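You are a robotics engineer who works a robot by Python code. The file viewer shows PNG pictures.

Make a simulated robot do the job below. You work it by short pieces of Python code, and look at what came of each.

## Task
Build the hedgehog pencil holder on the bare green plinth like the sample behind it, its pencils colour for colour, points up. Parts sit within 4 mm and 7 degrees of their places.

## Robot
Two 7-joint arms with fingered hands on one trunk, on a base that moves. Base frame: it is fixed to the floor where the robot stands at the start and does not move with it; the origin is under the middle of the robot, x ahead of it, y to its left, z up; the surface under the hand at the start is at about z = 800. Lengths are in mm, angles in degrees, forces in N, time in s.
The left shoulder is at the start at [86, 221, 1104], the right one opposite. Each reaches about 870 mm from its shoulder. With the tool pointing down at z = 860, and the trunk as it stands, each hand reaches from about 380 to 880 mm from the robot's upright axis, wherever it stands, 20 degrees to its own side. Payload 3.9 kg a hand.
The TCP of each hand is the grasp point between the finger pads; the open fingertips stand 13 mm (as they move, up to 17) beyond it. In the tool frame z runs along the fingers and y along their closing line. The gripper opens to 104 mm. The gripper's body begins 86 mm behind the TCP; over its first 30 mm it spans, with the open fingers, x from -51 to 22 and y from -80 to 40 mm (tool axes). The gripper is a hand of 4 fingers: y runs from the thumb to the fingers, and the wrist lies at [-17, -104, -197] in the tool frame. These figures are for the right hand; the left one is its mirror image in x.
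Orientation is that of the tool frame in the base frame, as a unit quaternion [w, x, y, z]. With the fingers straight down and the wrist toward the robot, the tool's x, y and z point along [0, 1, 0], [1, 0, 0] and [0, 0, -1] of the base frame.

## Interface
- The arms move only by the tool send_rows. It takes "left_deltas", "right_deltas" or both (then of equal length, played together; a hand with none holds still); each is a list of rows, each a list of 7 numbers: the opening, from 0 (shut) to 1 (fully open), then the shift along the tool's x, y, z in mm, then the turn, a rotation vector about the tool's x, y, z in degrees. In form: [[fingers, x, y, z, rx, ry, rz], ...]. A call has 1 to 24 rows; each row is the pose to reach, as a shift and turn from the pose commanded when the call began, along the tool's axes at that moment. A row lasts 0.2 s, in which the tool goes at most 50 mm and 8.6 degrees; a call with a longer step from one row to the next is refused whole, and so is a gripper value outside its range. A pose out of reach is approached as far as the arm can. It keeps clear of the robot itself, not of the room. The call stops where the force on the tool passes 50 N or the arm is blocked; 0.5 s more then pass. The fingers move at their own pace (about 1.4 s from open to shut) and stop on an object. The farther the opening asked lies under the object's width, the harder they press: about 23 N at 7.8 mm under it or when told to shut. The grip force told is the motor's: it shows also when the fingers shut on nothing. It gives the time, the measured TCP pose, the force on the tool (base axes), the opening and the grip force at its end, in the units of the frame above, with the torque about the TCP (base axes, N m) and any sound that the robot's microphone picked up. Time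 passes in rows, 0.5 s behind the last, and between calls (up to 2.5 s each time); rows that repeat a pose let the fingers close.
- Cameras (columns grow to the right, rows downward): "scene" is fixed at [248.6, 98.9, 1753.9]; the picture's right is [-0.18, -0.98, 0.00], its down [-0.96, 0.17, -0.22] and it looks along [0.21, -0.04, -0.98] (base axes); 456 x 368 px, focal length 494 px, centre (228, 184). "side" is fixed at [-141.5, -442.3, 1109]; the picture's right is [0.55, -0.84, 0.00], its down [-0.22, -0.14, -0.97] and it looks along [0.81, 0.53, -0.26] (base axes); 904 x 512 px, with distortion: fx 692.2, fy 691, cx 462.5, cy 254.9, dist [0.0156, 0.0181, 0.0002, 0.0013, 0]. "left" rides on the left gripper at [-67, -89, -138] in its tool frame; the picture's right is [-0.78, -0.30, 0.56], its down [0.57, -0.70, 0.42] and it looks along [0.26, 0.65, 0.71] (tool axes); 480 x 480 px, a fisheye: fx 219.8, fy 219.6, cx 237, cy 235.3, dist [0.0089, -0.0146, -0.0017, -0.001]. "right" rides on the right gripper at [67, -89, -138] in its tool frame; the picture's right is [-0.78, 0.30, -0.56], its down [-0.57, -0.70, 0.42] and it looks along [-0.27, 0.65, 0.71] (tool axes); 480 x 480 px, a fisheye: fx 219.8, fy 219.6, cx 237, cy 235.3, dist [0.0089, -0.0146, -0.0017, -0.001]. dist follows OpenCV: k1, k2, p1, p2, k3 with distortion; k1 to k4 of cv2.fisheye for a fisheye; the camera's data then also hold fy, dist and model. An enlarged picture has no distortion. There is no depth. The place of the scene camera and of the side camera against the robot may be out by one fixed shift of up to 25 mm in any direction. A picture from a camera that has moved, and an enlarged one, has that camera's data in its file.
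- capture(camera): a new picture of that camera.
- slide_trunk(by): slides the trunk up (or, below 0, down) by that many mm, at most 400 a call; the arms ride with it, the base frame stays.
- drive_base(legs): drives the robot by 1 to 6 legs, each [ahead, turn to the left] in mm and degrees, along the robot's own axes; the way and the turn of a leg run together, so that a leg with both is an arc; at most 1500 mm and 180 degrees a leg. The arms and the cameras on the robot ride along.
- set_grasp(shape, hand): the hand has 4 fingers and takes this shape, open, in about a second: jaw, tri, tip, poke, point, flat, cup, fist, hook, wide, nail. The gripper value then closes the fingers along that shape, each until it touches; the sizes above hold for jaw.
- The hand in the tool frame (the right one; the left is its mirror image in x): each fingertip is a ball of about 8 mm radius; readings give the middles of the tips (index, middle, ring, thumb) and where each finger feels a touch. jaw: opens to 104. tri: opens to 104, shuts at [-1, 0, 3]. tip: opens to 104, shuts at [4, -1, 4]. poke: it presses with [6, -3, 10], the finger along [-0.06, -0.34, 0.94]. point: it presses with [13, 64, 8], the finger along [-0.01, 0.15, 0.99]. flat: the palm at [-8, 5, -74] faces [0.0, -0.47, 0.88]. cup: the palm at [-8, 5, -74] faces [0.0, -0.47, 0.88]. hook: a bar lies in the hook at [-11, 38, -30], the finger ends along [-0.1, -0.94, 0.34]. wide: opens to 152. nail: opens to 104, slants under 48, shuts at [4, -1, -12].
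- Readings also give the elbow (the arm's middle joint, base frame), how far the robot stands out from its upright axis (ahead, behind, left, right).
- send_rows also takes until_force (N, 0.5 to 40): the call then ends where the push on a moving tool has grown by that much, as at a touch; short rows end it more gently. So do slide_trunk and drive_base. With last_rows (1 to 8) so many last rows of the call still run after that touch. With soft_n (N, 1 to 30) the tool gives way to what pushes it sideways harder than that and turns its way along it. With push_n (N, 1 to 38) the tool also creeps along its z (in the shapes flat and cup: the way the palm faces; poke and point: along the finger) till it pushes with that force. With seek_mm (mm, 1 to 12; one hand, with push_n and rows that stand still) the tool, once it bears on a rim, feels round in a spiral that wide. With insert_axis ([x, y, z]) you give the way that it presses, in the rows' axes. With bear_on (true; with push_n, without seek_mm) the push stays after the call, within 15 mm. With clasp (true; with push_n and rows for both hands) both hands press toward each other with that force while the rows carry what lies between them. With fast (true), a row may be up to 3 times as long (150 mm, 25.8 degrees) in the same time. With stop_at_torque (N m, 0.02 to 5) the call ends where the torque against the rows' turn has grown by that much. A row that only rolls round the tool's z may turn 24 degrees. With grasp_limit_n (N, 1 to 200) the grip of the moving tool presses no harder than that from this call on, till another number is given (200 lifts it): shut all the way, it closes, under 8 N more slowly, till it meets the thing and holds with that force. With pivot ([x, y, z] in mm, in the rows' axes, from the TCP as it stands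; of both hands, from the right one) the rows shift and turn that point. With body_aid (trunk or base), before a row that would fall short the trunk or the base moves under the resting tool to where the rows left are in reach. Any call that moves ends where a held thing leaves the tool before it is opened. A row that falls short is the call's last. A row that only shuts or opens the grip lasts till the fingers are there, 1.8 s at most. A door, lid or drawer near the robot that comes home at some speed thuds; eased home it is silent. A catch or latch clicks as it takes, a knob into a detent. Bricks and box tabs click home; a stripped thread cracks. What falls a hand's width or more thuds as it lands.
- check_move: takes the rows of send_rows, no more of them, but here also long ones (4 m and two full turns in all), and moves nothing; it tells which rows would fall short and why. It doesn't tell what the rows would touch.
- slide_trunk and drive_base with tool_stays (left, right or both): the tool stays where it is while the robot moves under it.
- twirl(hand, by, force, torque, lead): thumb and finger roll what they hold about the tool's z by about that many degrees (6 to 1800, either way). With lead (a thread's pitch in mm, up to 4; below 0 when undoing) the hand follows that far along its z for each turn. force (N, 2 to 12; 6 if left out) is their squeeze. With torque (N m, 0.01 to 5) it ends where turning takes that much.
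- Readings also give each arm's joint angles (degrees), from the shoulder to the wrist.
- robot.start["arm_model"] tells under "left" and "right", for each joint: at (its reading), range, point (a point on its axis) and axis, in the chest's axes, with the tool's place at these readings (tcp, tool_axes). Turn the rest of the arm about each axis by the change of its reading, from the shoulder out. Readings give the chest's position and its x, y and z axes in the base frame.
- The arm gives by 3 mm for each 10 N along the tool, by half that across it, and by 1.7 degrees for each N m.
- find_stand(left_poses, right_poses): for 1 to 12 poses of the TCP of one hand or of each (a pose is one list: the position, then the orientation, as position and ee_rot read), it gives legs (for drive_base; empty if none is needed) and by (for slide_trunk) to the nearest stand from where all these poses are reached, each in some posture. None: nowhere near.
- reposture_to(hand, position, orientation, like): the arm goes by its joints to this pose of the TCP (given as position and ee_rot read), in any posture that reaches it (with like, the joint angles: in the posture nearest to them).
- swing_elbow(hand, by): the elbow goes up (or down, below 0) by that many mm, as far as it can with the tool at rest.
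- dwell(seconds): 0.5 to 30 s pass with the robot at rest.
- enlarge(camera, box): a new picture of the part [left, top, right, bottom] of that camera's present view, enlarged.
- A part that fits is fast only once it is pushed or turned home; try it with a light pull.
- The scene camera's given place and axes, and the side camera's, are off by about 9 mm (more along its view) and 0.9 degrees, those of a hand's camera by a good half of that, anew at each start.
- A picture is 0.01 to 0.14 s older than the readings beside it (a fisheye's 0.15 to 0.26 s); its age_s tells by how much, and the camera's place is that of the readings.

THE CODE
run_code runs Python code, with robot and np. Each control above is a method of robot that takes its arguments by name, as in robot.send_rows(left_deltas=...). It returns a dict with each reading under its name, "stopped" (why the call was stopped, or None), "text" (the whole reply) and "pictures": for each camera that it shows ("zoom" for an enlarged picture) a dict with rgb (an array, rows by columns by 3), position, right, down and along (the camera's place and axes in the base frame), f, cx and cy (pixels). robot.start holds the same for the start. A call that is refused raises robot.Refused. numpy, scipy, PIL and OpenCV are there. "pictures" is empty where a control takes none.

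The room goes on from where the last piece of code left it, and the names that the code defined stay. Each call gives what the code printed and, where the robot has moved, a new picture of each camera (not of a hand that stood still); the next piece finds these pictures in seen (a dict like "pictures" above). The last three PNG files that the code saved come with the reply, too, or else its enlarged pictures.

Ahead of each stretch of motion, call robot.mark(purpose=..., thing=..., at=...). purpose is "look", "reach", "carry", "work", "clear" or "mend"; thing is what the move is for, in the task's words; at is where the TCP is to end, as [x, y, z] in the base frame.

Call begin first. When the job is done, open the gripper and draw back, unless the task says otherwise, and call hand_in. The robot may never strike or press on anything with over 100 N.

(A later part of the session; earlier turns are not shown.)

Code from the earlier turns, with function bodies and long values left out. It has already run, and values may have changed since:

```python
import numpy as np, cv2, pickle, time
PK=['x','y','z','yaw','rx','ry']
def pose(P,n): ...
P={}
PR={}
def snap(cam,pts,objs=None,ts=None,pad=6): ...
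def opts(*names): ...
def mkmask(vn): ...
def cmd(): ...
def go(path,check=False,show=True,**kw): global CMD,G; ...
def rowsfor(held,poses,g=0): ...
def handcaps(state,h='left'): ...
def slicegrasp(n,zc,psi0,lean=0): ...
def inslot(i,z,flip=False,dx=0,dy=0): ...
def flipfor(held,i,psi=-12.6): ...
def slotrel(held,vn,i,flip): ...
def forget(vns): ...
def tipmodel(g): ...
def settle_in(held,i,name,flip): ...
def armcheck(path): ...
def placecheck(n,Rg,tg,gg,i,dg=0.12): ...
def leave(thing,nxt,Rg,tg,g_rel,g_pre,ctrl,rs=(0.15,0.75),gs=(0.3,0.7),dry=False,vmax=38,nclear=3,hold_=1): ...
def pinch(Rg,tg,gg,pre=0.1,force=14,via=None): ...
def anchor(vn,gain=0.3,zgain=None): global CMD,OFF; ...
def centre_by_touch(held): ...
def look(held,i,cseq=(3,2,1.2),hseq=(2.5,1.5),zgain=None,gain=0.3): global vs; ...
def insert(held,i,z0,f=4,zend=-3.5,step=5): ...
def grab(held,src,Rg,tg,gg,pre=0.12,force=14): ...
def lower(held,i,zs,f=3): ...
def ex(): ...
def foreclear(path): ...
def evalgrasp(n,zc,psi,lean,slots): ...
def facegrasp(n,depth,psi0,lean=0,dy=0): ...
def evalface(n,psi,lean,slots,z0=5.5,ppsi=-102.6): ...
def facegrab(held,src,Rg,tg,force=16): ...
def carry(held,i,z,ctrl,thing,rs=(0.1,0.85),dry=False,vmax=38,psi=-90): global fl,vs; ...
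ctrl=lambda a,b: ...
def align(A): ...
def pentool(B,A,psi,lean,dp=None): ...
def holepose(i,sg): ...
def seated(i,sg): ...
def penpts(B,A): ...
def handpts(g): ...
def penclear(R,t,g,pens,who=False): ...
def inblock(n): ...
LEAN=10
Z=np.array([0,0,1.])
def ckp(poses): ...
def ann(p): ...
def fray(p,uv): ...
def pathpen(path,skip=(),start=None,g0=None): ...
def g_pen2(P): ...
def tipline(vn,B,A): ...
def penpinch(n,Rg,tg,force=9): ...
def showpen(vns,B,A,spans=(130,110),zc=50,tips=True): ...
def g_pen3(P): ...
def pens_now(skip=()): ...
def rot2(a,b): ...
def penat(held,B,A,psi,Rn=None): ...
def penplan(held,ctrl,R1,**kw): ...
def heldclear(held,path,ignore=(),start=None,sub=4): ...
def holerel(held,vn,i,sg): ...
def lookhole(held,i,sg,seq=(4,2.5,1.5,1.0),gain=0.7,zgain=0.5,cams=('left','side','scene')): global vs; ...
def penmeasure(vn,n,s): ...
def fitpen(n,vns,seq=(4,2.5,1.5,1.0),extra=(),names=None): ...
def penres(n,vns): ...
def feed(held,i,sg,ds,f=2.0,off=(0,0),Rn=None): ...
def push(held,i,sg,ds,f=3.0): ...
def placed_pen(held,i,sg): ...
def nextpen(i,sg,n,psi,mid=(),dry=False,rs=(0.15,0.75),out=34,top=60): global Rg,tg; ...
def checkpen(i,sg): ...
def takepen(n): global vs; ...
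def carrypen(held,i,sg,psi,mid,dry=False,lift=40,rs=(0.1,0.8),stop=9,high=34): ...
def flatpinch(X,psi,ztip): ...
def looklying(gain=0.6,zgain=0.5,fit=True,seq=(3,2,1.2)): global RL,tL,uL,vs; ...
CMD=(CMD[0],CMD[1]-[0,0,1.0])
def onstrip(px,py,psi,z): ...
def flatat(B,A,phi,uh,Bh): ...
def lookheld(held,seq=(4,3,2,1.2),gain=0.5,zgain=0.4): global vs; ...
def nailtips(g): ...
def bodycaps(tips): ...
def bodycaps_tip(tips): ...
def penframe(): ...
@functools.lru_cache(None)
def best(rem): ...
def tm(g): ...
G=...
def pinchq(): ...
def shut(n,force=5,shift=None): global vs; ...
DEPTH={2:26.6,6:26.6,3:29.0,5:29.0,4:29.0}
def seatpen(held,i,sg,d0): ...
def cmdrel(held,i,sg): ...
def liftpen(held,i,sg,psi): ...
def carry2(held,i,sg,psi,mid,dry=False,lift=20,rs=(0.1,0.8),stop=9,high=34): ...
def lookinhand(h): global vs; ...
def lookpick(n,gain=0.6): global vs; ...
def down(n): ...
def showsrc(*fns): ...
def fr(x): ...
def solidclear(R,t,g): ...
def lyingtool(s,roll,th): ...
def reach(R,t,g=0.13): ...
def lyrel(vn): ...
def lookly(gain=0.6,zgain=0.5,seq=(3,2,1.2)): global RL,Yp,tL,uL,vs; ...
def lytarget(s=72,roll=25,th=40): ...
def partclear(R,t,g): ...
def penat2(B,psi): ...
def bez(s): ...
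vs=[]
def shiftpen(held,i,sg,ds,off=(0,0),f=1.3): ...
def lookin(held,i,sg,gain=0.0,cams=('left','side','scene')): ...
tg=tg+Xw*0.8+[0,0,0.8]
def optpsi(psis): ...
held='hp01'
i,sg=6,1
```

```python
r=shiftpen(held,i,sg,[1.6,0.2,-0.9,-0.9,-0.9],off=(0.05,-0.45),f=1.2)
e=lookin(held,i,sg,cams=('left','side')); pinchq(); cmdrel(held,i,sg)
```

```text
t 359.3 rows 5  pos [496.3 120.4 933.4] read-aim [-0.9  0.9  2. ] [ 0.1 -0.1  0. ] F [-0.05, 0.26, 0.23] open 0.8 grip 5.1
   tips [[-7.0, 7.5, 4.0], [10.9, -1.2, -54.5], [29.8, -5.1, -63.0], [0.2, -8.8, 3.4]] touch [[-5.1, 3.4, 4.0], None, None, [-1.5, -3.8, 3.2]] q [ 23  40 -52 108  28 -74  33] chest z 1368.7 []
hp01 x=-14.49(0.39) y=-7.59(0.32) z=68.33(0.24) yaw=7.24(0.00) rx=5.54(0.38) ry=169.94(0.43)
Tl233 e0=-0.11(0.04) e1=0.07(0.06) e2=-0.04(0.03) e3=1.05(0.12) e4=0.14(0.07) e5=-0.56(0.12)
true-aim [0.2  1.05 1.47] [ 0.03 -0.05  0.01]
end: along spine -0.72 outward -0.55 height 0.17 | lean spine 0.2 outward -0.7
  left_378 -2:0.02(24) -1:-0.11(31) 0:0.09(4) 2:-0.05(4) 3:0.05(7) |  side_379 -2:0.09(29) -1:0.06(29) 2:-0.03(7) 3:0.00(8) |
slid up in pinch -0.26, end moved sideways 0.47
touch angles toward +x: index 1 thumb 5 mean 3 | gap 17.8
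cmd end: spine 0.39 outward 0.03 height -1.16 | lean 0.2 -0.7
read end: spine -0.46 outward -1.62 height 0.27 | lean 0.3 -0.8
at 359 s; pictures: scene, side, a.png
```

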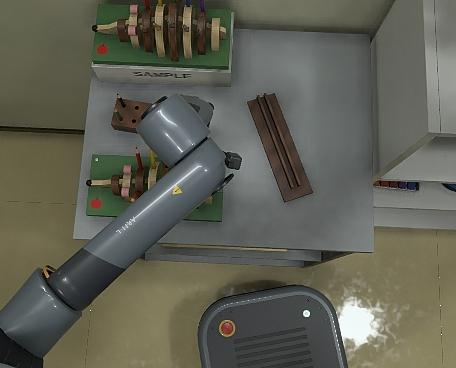

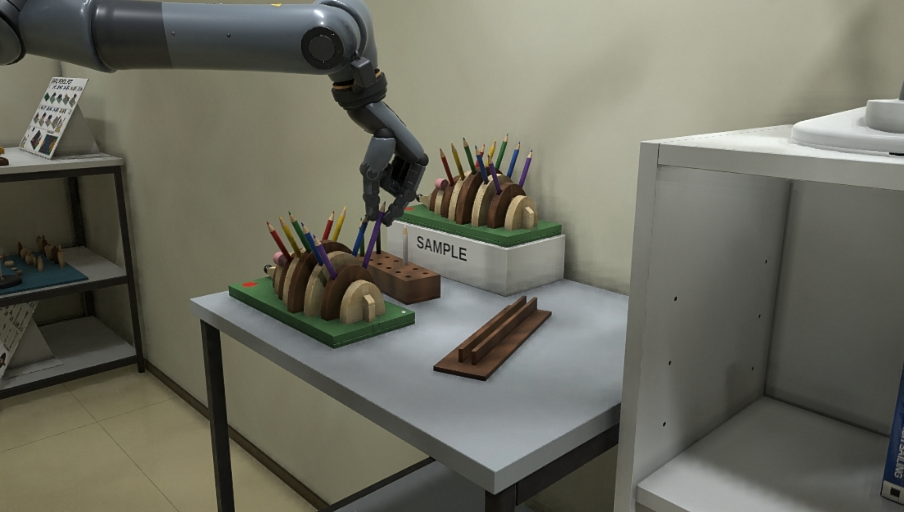

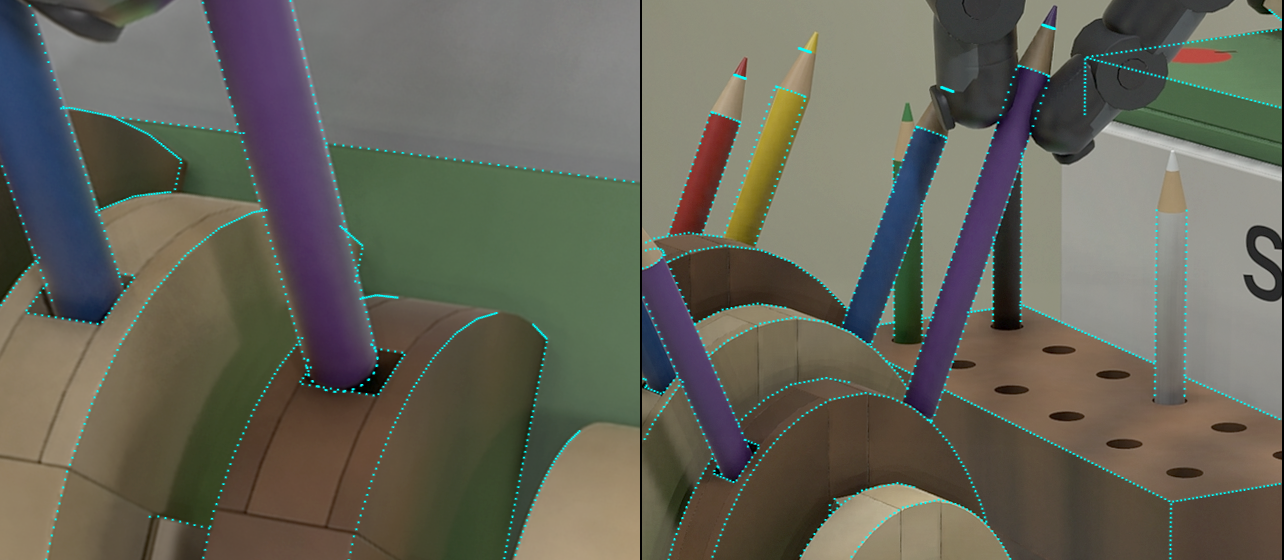

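```python
r=shiftpen(held,i,sg,[-1.3,-2.6,-4.2,-4.2,-4.2],off=(0.0,-0.2),f=1.2)
e=lookin(held,i,sg,gain=0.4,cams=('left','side')); pinchq(); cmdrel(held,i,sg)
```

```text
t 360.5 rows 5  pos [494.8 119.3 930. ] read-aim [-1.  -0.5  1.3] [ 0.1 -0.1  0. ] F [0.37, 0.05, -0.3] open 0.8 grip 5.2
   tips [[-7.0, 7.5, 4.0], [10.9, -1.2, -54.5], [29.8, -5.1, -63.0], [0.2, -8.8, 3.4]] touch [[-4.6, 2.9, 4.2], None, None, [-2.0, -4.0, 3.0]] q [ 23  40 -52 108  27 -74  34] chest z 1368.7 []
hp01 x=-13.87(0.66) y=-6.96(0.60) z=68.63(0.25) yaw=7.24(0.00) rx=5.08(0.53) ry=170.50(0.63)
Tl234 e0=-0.10(0.04) e1=0.09(0.06) e2=-0.06(0.03) e3=0.03(0.11) e4=0.08(0.07) e5=0.40(0.12)
true-aim [-0.93 -0.42  1.72] [ 0.04 -0.03 -0.01]
end: along spine 0.42 outward -0.83 height -3.08 | lean spine 0.7 outward -1.4
  left_380 -2:-0.07(24) -1:0.10(33) 2:-0.08(4) 3:-0.01(7) |  side_381 -2:-0.03(27) -1:-0.04(28) 2:-0.01(8) 3:0.09(8) |
slid up in pinch -0.11, end moved sideways 0.92
touch angles toward +x: index 4 thumb -1 mean 1 | gap 17.8
cmd end: spine 0.09 outward 0.02 height -3.81 | lean 0.6 -1.4
read end: spine 0.40 outward -0.60 height -3.45 | lean 0.7 -1.5
at 361 s; pictures: scene, side, a.png
```

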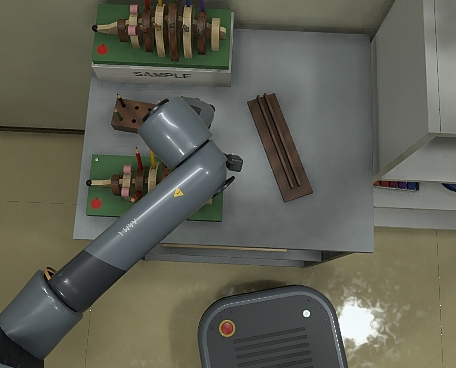

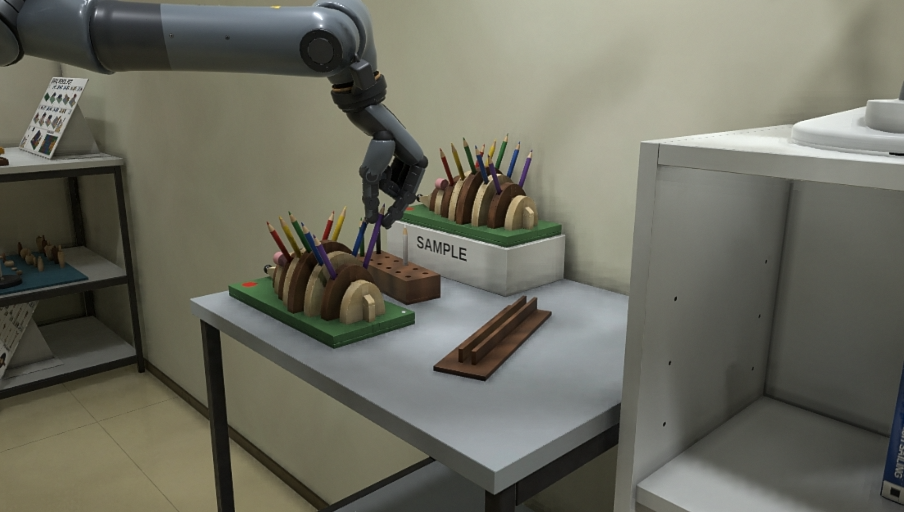

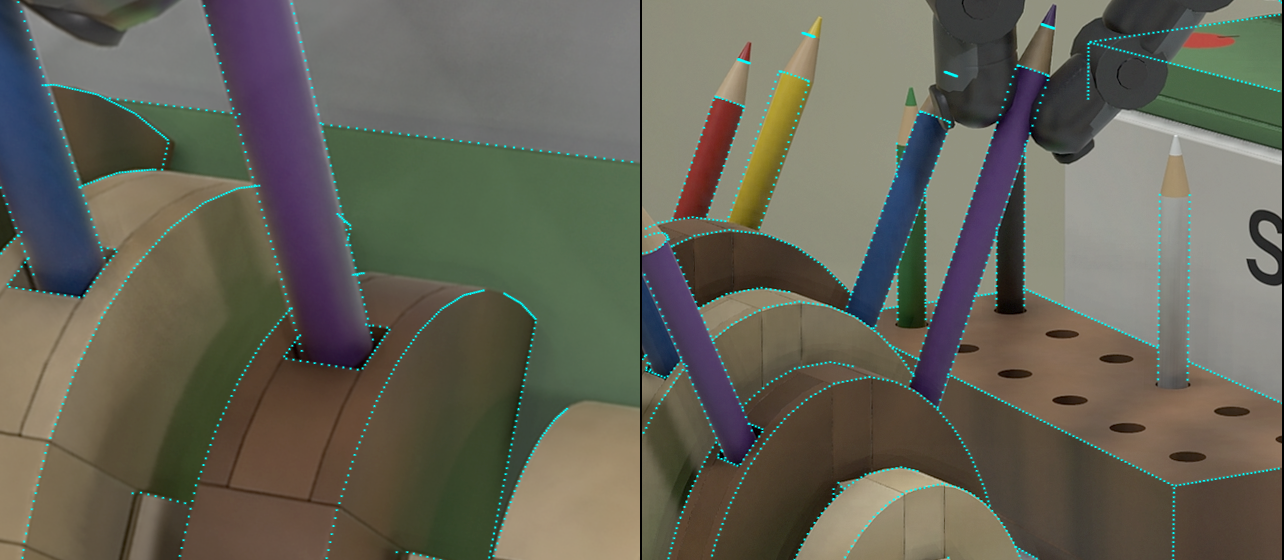

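```python
def push2(held,i,sg,ds,f=2.0):
    C,A=holepose(i,sg); Rh,th=pose(P,held); q=th+Rh[:,2]*68; R=CMD[0]; e=CMD[1]+R@q-C; e=e-A*(e@A)
    return go([(R,C+A*(d+68)+e*w-R@q,G) for d,w in zip(ds,[1,0.6,0.3]+[0]*9)],until_force=f)
r=push2(held,i,sg,[-6.5,-10.5,-15,-19.5,-23.5,-26,-26]); cmdrel(held,i,sg)
if not r['stopped']:
    print(placed_pen(held,i,sg))
    for psi in(-90,-75,-60,-45,-30,-15,0,15):
        R_,t_=pentool(inblock('p00')[0],Z,psi,LEAN); print(psi,end=' '); pathpen([(R_,t_+[0,0,z],0.13) for z in(12,0,-2)],('p00',),start=(R_,t_+[0,0,30]),g0=0.13)
    nextpen(6,1,'p00',-62,mid=[[555,160,975]],dry=True,out=38,top=50)
```

```text
t 362.1 rows 7  pos [488.8 120.9 909. ] read-aim [ 0.7 -1.1  0.5] [ 0.1 -0.1  0.1] F [0.7, 0.7, 0.6] open 0.8 grip 5.2
   tips [[-7.0, 7.5, 4.0], [10.9, -1.2, -54.5], [29.8, -5.1, -63.0], [0.2, -8.8, 3.4]] touch [[-5.1, 3.2, 4.3], None, None, [-1.7, -4.4, 3.4]] q [ 21  40 -53 107  25 -71  34] chest z 1368.7 []
cmd end: spine -0.76 outward 1.65 height -25.98 | lean 0.6 -1.4
read end: spine 0.08 outward 2.36 height -25.14 | lean 0.7 -1.5
Q6f
-90 hand to pencils (11.7, 'middlebase', 2)
-75 hand to pencils (8.2, 'middlebase', 2)
-60 hand to pencils (3.6, 'index', 2)
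-45 hand to pencils (-2.4, 'index', 2)
-30 hand to pencils (-7.4, 'index', 2)
-15 hand to pencils (-7.1, 'index', 2)
0 hand to pencils (-1.1, 'index', 2)
15 hand to pencils (4.9, 'index', 2)
hand to pencils (8.6, 'thumbtip', 2)
hand to pencils (7.8, 'index', 10)
clearance: thumbtip-H5 20.4 (row 0), thumbtip-block 41.8 (row 12), thumbtip-H4 58.2 (row 3), ringbase-splinth 68.6 (row 12), thumbtip-table 75.5 (row 12), ringbase-x_p2n 80.4 (row 7)
rows 14 every row is in reach

[[488, 122, 908], [492, 121, 917], [499, 120, 932], [507, 121, 946], [529, 137, 962], [551, 163, 966], [570, 188, 964], [588, 216, 956], [604, 242, 939], [609, 252, 917], [610, 253, 904], [610, 253, 895], [610, 253, 890], [610, 253, 890]]
at 362 s; pictures: scene, left, side
```

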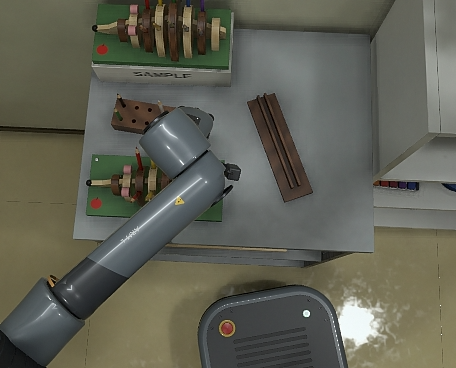

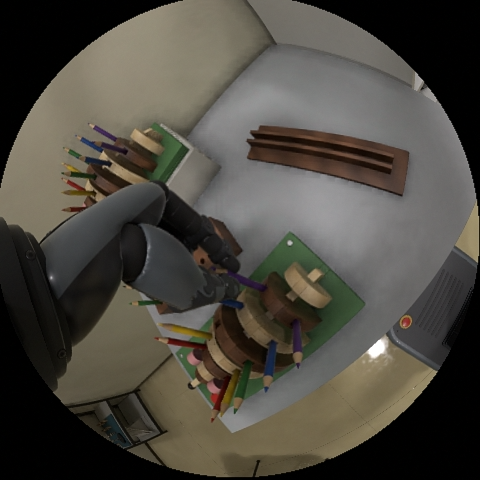

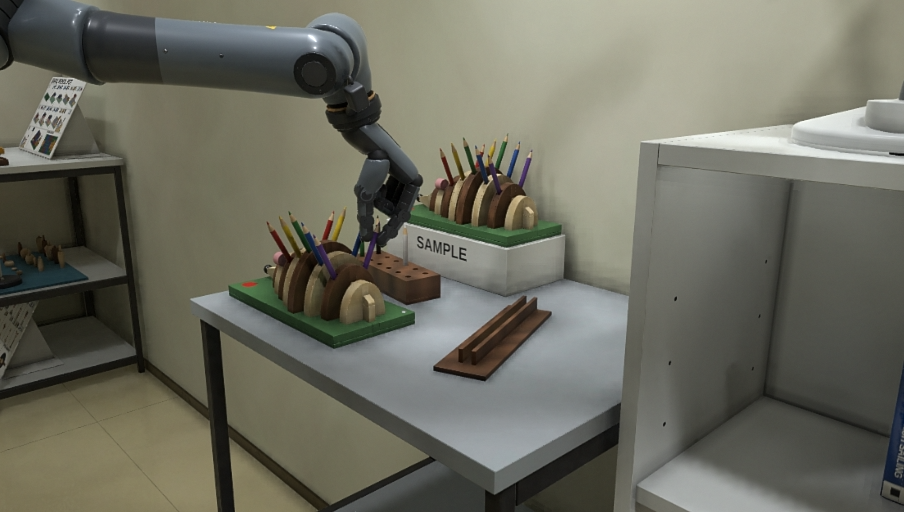

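```python
nextpen(6,1,'p00',-72,mid=[[555,160,978]],dry=True,out=42,top=50)
```

```text
hand to pencils (8.6, 'thumbtip', 2)
hand to pencils (7.8, 'indextip', 0)
clearance: thumbtip-H5 20.4 (row 0), thumbtip-block 41.8 (row 13), thumbtip-H4 59.2 (row 3), ringbase-splinth 67.2 (row 13), thumbtip-table 75.5 (row 13), ringbase-x_p2n 77.2 (row 8)
rows 15 every row is in reach

[[488, 122, 908], [492, 121, 917], [499, 120, 932], [506, 120, 945], [526, 134, 963], [546, 156, 969], [561, 175, 968], [575, 195, 964], [590, 219, 956], [605, 243, 937], [610, 252, 916], [610, 252, 904], [610, 252, 895], [610, 252, 890], [610, 252, 890]]
at 362 s; pictures: scene, side
```

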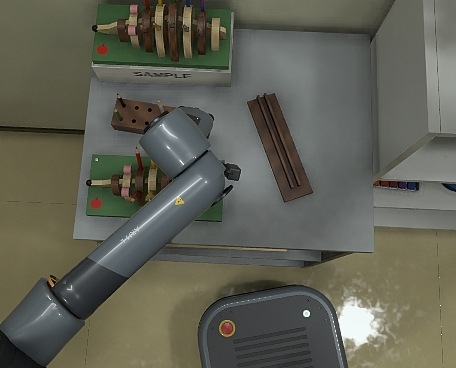

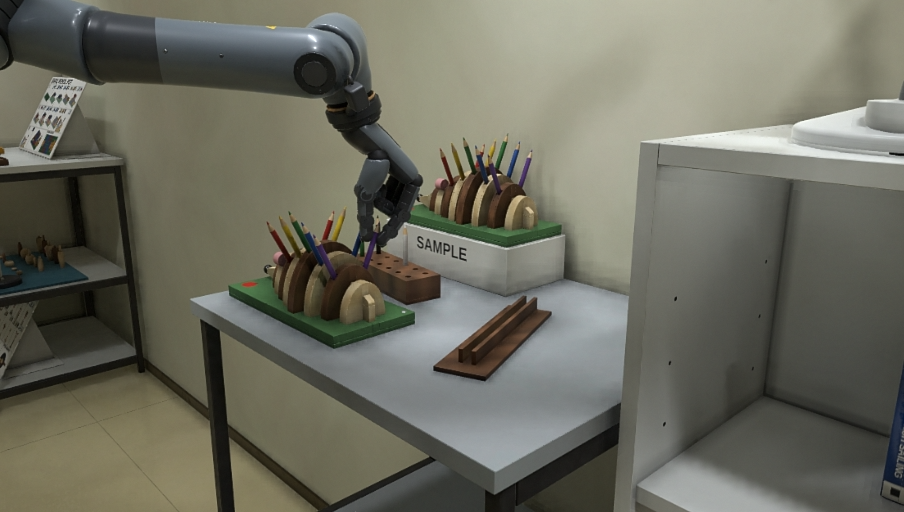

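```python
nextpen(6,1,'p00',-72,mid=[[555,160,978]],out=42,top=50)
```

```text
hand to pencils (8.6, 'thumbtip', 2)
hand to pencils (7.8, 'indextip', 0)
clearance: thumbtip-H5 20.4 (row 0), thumbtip-block 41.8 (row 13), thumbtip-H4 59.2 (row 3), ringbase-splinth 67.2 (row 13), thumbtip-table 75.5 (row 13), ringbase-x_p2n 77.2 (row 8)
rows 15 every row is in reach

t 367.2 rows 12  pos [609.4 252.4 889.2] read-aim [-0.8  0.2 -0.9] [-0.2  0.2 -0.2] F [0.0, -0.3, -0.3] open 11.0 grip 0.0
   tips [[-7.7, 14.9, 5.0], [10.9, -4.2, -46.3], [30.0, -7.0, -53.9], [0.5, -16.0, 3.4]] touch None q [ 25  51 -45  85  73 -31 -35] chest z 1368.1 []
Tl235 e0=-0.00(0.03) e1=-0.21(0.02) e2=0.47(0.02) e3=0.69(0.05) e4=0.87(0.03) e5=-1.01(0.06)
true-aim [-0.1   1.02 -1.9 ] [-0.21 -0.03  0.29]
pinch middle - pencil axis: across -0.99 along -0.79 | below tip 12.5 | tip gap 32.0
pencil in tool [-6.08 -1.12 13.44] wanted [-4.1  -0.7   3.49]
end: along spine 0.06 outward 0.20 height -26.91 | lean spine -0.8 outward 0.1
  side_384 -2:0.05(24) -1:-0.02(25) 2:-0.00(8) 3:0.05(7) |  scene_385 -2:-0.09(25) -1:0.15(25) 2:-0.10(8) 3:0.04(8) |
at 367 s; pictures: scene, left, side, a.png, b.png
```

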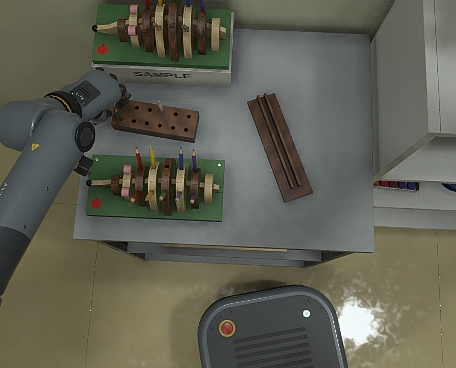

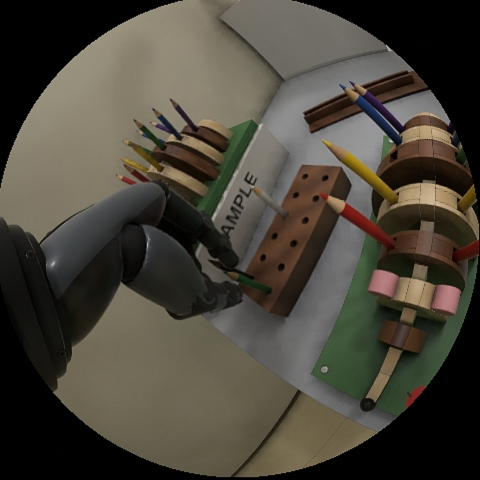

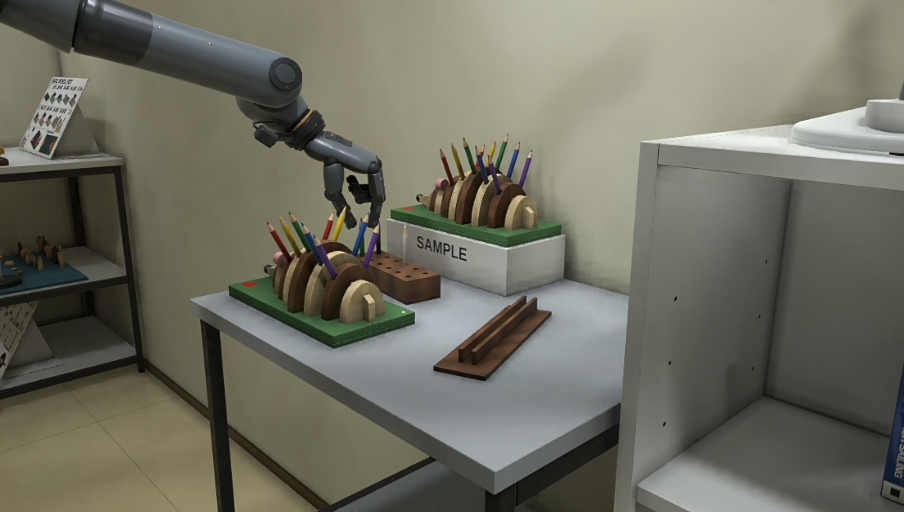

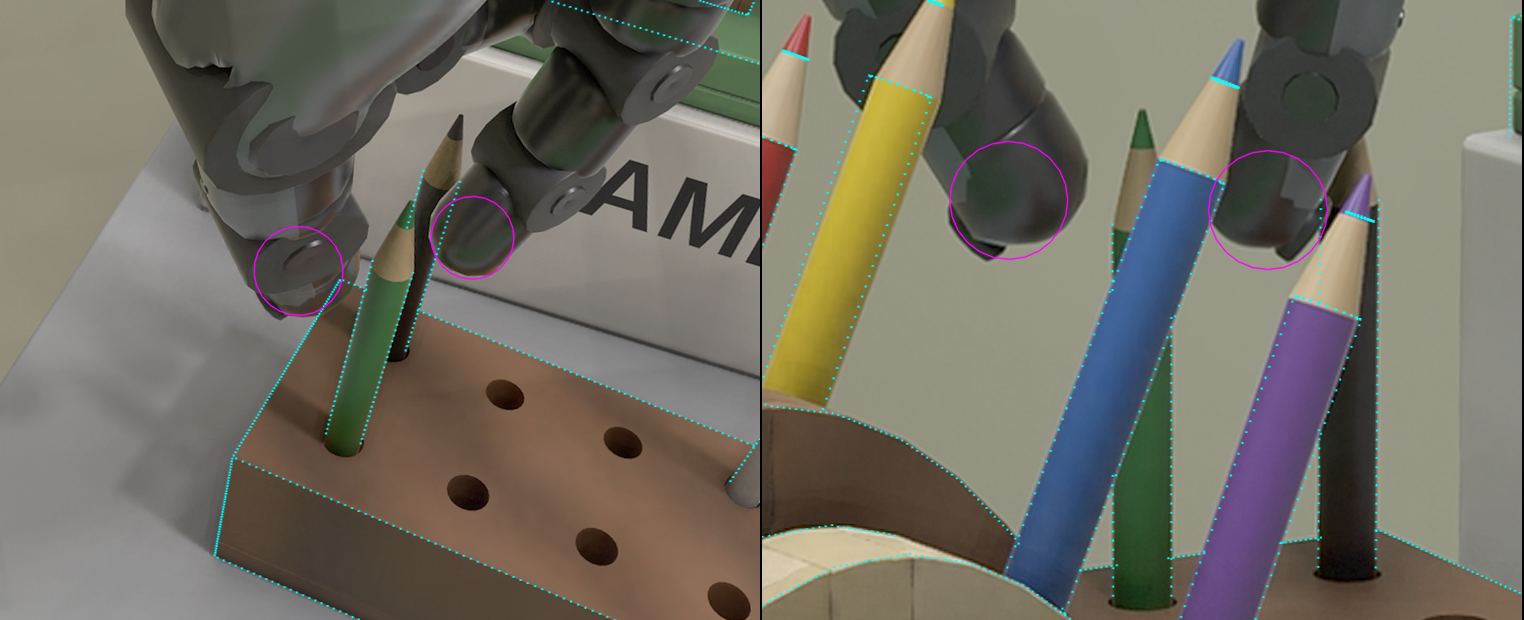

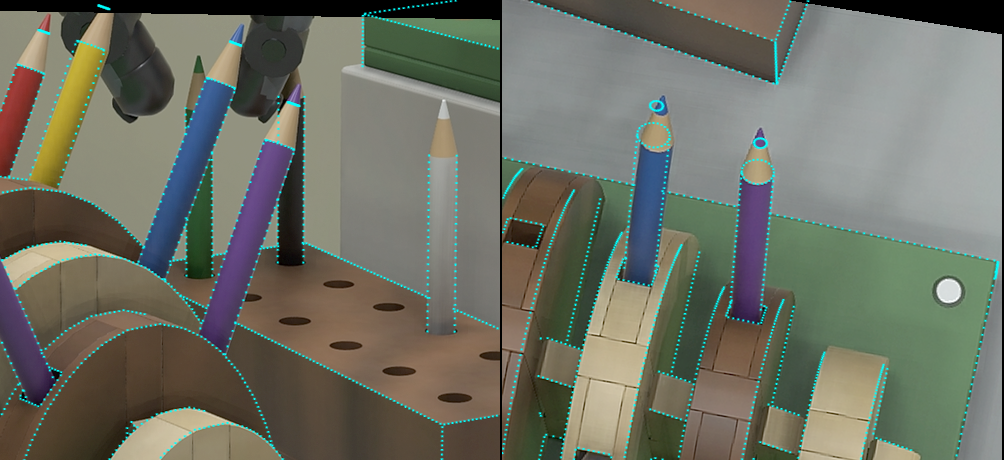

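```python
tg=tg+[0,0,-0.8]
down('p00')
```

```text
t 368.3 rows 5  pos [609.6 251.8 878. ] read-aim [-0.6 -0.4  0.7] [-0.2  0.2 -0.2] F [-0.03, -0.06, 0.3] open 11.0 grip 0.0
   tips [[-7.7, 14.9, 5.0], [10.9, -4.2, -46.3], [30.0, -7.0, -53.9], [0.5, -16.0, 3.4]] touch None q [ 25  50 -46  83  74 -30 -36] chest z 1368.1 []
Tl237 e0=0.01(0.03) e1=-0.20(0.02) e2=-0.01(0.02) e3=0.69(0.04) e4=0.49(0.03) e5=-0.14(0.06)
true-aim [0.1  0.05 0.57] [-0.2  -0.02 -0.2 ]
pinch middle - pencil axis: across -0.75 along 0.13 | below tip 22.8 | tip gap 32.0
pencil in tool [-4.16 -0.76  3.25] wanted [-4.1  -0.7   3.49]
at 368 s; pictures: scene, left, side, a.png
```

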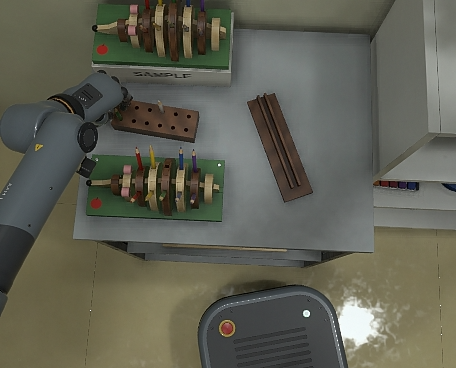

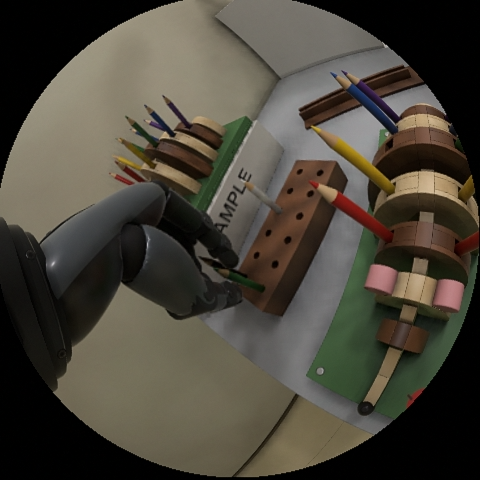

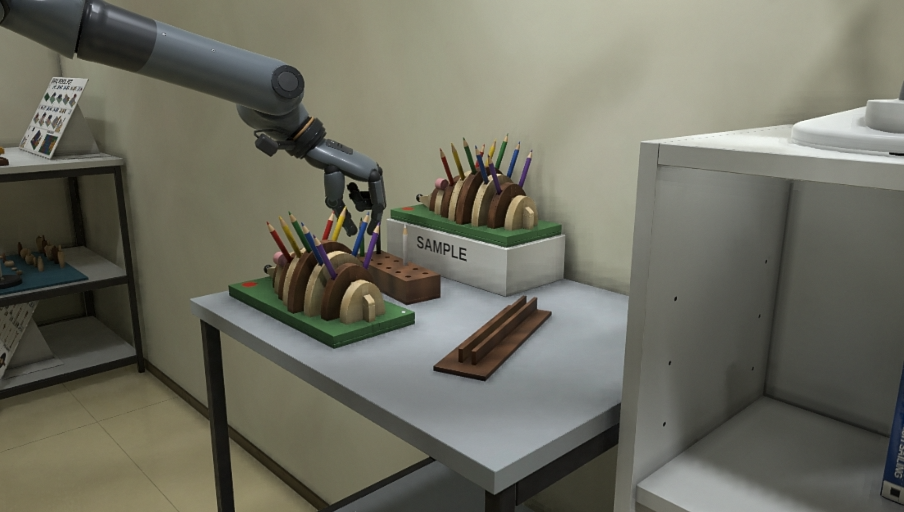

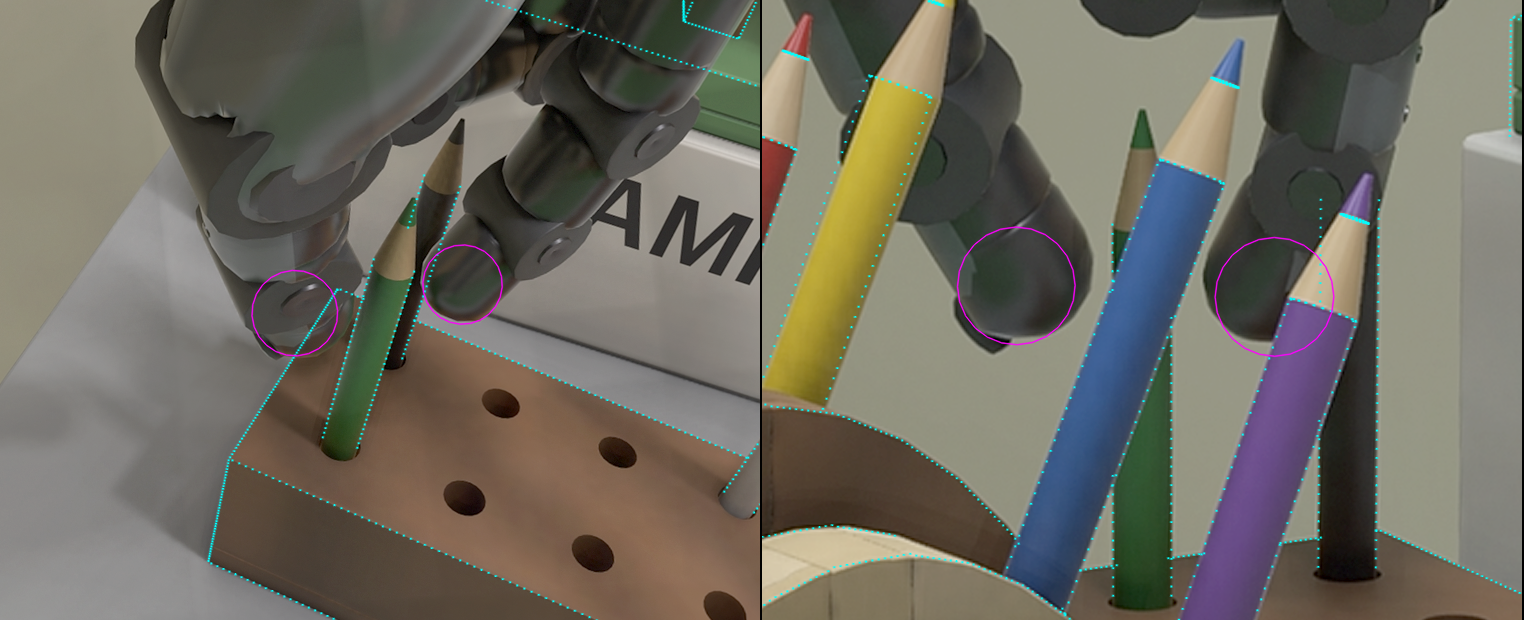

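```python
shut('p00'); held='hp00'; i,sg=4,1
vq=[snap(c_,np.concatenate([opts('Q2f','Q3f','Q5f','Q6f','Q2n','Q3n','Q4n','Q5n','Q6n'),[[517,215,932],[507,166,952]]]),pad=8) for c_ in('side','scene')]
for vn in vq: mkmask(vn)
for q in('Q3f','Q5f','Q2f','Q2n','Q3n','Q4n'):
    for k,s in zip(PK,(0.6,0.6,2,0,3,3)): PR[q+'.'+k]=(P[q+'.'+k],s)
    fitpen(q,vq,(3,2,1.2)); print(q,end=' '); holerel(q,None,int(q[1]),1 if q[2]=='f' else -1)
forget(vq)
C,A=holepose(i,sg); pens=pens_now(); optpsi((-60,-50,-40,-30,-15,0,10))
```

```text
t 369.6 rows 3  pos [609.6 251.9 877.9] read-aim [-0.6 -0.3  0.6] [-0.1  0.1 -0.2] F [-0.02, 0.07, 0.1] open 0.0 grip 4.7
   tips [[-7.6, 6.2, 5.4], [10.4, -3.5, -51.7], [30.1, -7.0, -60.0], [1.7, -10.4, 3.2]] touch [[-5.2, 2.1, 3.9], None, None, [-1.7, -4.0, 3.2]] q [ 25  50 -46  83  74 -30 -36] chest z 1368.1 []
touch angles toward +x: index 1 thumb 1 mean 1 | gap 19.2
true-aim [0.2  0.18 0.25] [-0.23  0.01 -0.18]
  left_388 -2:0.22(12) -1:-0.09(14) 2:-0.06(5) 3:0.05(8) |  side_389 -2:0.14(13) -1:0.13(14) 2:0.10(4) 3:0.12(7) |
pencil in tool [-3.87 -1.34  3.5 ]
lean [0.  0.3]
Q3f end: along spine -0.15 outward 0.82 height -29.15 | lean spine -0.2 outward 0.8
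Q5f end: along spine -0.04 outward 0.15 height -29.13 | lean spine 1.5 outward 0.2
Q2f end: along spine 0.14 outward 0.22 height -26.93 | lean spine -1.1 outward 0.4
Q2n end: along spine 1.14 outward -0.85 height -26.70 | lean spine -2.6 outward 3.0
Q3n end: along spine 0.03 outward 0.23 height -28.98 | lean spine -0.4 outward 0.5
Q4n end: along spine 0.13 outward 0.66 height -30.25 | lean spine -0.2 outward 0.8
-60 [(6.4, 'index'), (7.2, 'index')] (28.4, 'thumbtip', 'H4') view angle 41 [ 424.  154. 1088.] ok
-50 [(9.9, 'index'), (10.8, 'indextip')] (28.3, 'thumbtip', 'H4') view angle 31 [ 426.  131. 1085.] ok
-40 [(12.3, 'thumbtip'), (13.4, 'indextip')] (28.3, 'thumbtip', 'H4') view angle 21 [ 431.  110. 1081.] ok
-30 [(14.0, 'thumbtip'), (16.1, 'indextip')] (28.3, 'thumbtip', 'H4') view angle 11 [ 440.   89. 1075.] ok
-15 [(14.0, 'indextip'), (14.3, 'indextip')] (28.3, 'thumbtip', 'H4') view angle 4 [ 459.   63. 1064.] ok
0 [(11.2, 'indextip'), (10.5, 'indextip')] (28.3, 'thumbtip', 'H4') view angle 19 [ 484.   43. 1051.] ok
10 [(9.4, 'indextip'), (7.8, 'indextip')] (28.3, 'thumbtip', 'H4') view angle 29 [ 503.   34. 1042.] ok
at 370 s; pictures: scene, left, side, a.png
```

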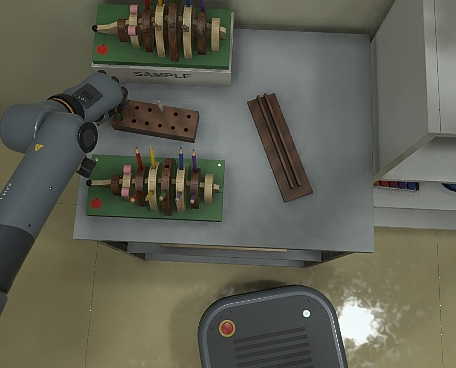

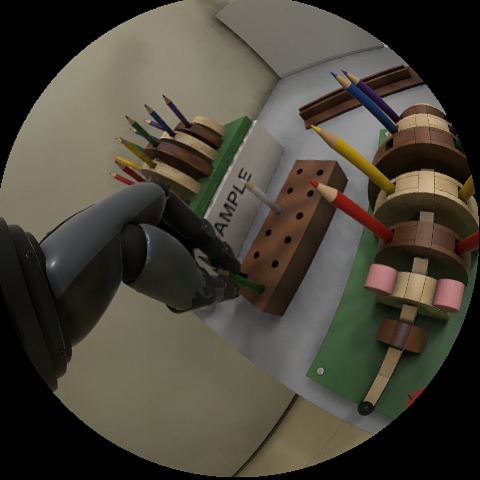

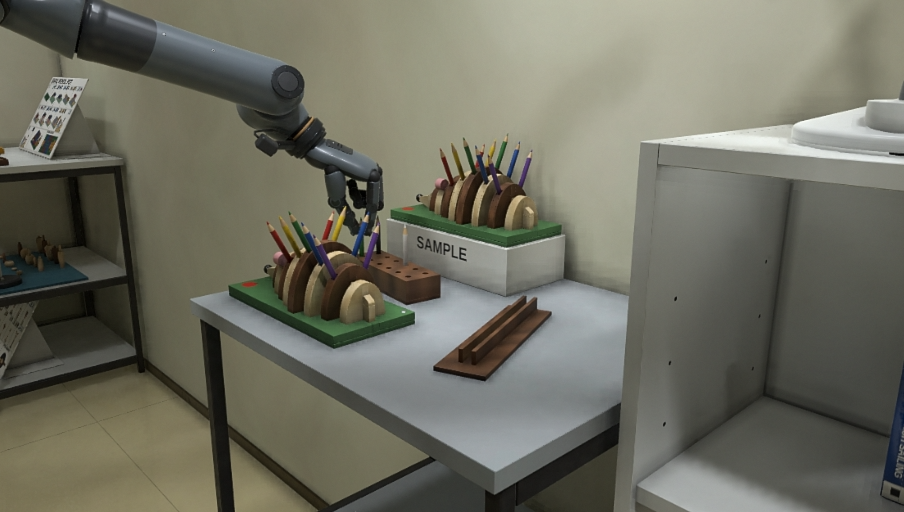

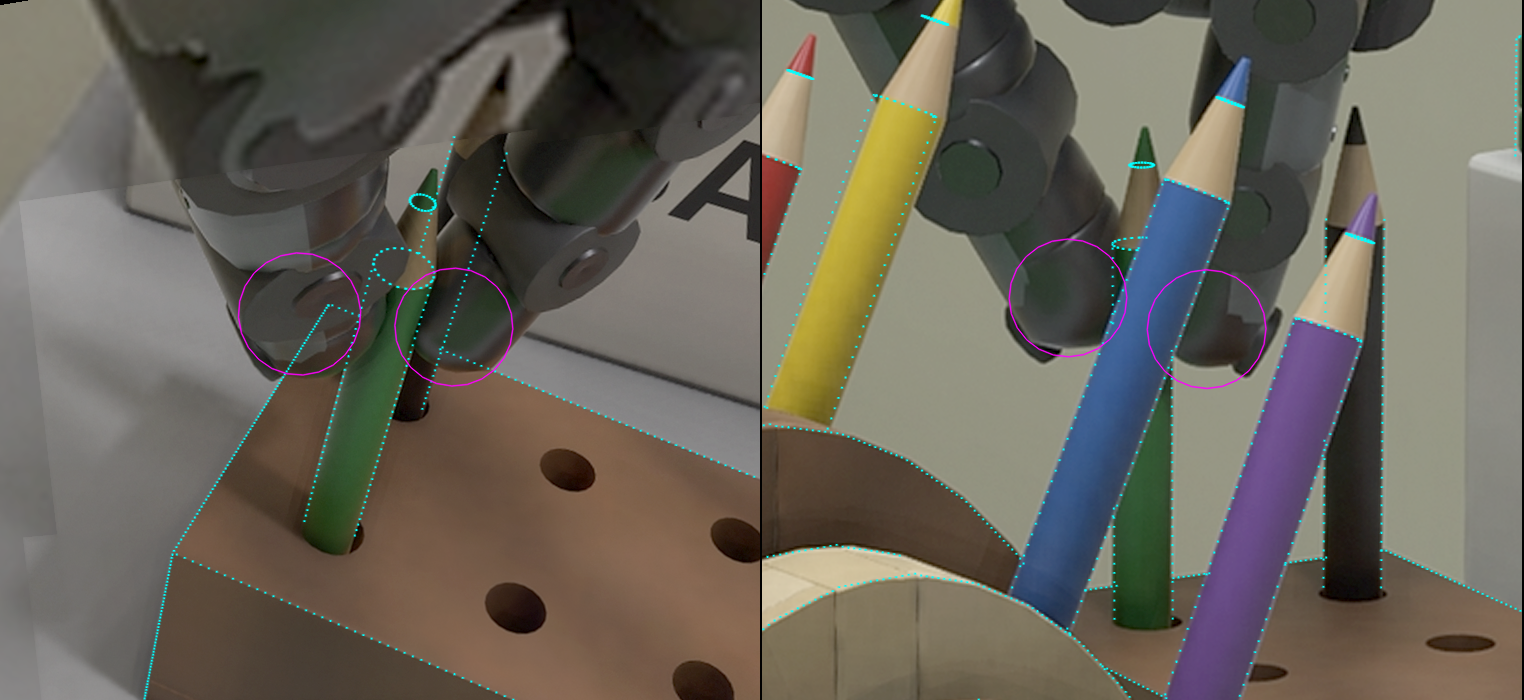

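```python
DEPTH[4]=30
carrypen(held,i,sg,-47,[[-8,-8,90],[572,180,930],[530,160,936]],dry=True,high=30,stop=8)
```

```text
pencil to: H4 7.5 (row 10), block 13.8 (row 0), Q3f 17.2 (row 7), p10 23.0 (row 0), p13 47.1 (row 3)
hand to pencils (9.4, 'index', 0)
hand to pencils (10.8, 'thumbtip', 1)
clearance: thumbtip-block 31.8 (row 0), thumbtip-H4 32.1 (row 17), ringbase-splinth 60.8 (row 0), ringbase-x_p3n 64.3 (row 7), ringbase-x_p2n 64.6 (row 6), thumbtip-table 65.5 (row 0)
rows 16 every row is in reach

[[607, 251, 812], [607, 251, 825], [607, 251, 846], [605, 248, 859], [599, 238, 883], [589, 221, 904], [578, 202, 917], [564, 183, 927], [541, 168, 932], [512, 166, 926], [495, 169, 915], [489, 170, 907], [486, 171, 901], [485, 171, 899], [485, 171, 899], [485, 171, 899]]
at 370 s; pictures: scene, side
```

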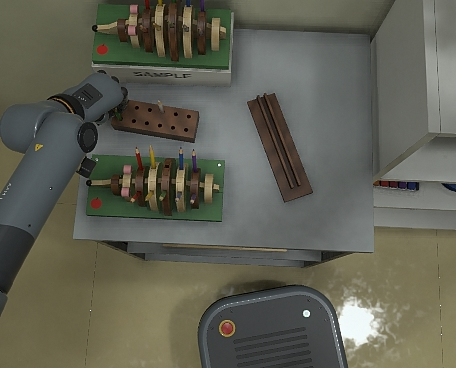

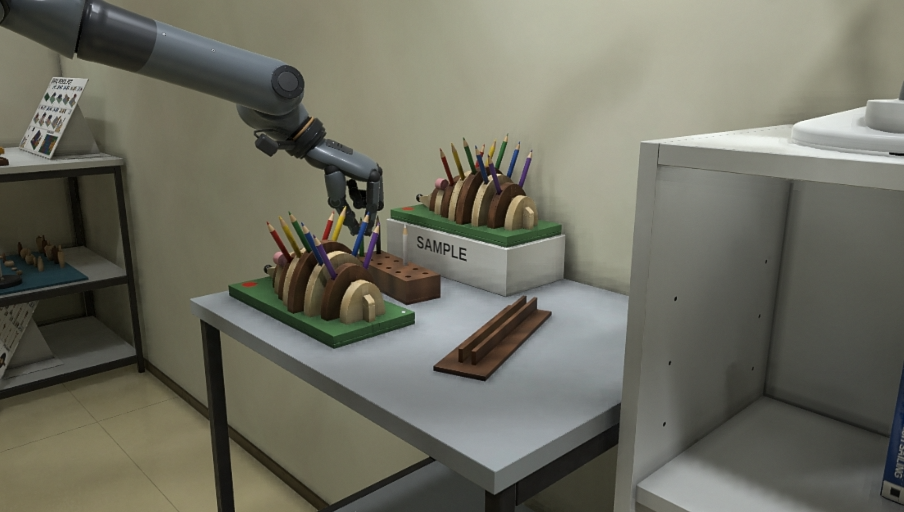

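```python
e=carrypen(held,i,sg,-47,[[-8,-8,90],[572,180,930],[530,160,936]],high=30,stop=8); cmdrel(held,i,sg); pinchq()
```

```text
pencil to: H4 7.5 (row 10), block 13.8 (row 0), Q3f 17.2 (row 7), p10 23.0 (row 0), p13 47.1 (row 3)
hand to pencils (9.4, 'index', 0)
hand to pencils (10.8, 'thumbtip', 1)
clearance: thumbtip-block 31.8 (row 0), thumbtip-H4 32.1 (row 17), ringbase-splinth 60.8 (row 0), ringbase-x_p3n 64.3 (row 7), ringbase-x_p2n 64.6 (row 6), thumbtip-table 65.5 (row 0)
rows 16 every row is in reach

t 373.0 rows 16  pos [514.9 167.1 965.2] read-aim [-0.5 -0.5  2.2] [ 0.2  0.3 -0.3] F [-0.1, -0.11, -0.09] open 0.0 grip 5.4
   tips [[-7.6, 6.6, 4.8], [10.4, -2.8, -56.6], [29.8, -4.5, -62.3], [0.5, -9.8, 3.4]] touch [[-5.2, 2.3, 3.0], None, None, [-2.1, -5.3, 3.8]] q [ 27  50 -50 110  41 -71  29] chest z 1369.8 []
hp00 x=-12.17(0.28) y=-10.79(0.25) z=69.30(0.24) yaw=-30.13(0.00) rx=10.22(0.36) ry=177.97(0.33)
Tl239 e0=-0.07(0.04) e1=0.06(0.06) e2=0.03(0.03) e3=-0.32(0.15) e4=0.59(0.08) e5=-1.58(0.11)
true-aim [-0.82  0.08  0.66] [ 0.13  0.37 -0.24]
end: along spine -2.39 outward -3.35 height 8.38 | lean spine 1.8 outward 1.4
  left_392 -2:-0.09(26) -1:0.07(33) 0:0.03(8) 2:-0.07(4) 3:0.03(8) |  side_393 -2:0.04(30) -1:0.04(30) 1:0.64(8) 2:-0.21(5) 3:-0.18(8) |
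cmd end: spine -2.36 outward -2.84 height 8.17 | lean 1.8 1.3
read end: spine -1.99 outward -3.54 height 10.00 | lean 1.9 1.3
touch angles toward +x: index 3 thumb -4 mean -1 | gap 18.3
at 373 s; pictures: scene, left, side, a.png
```

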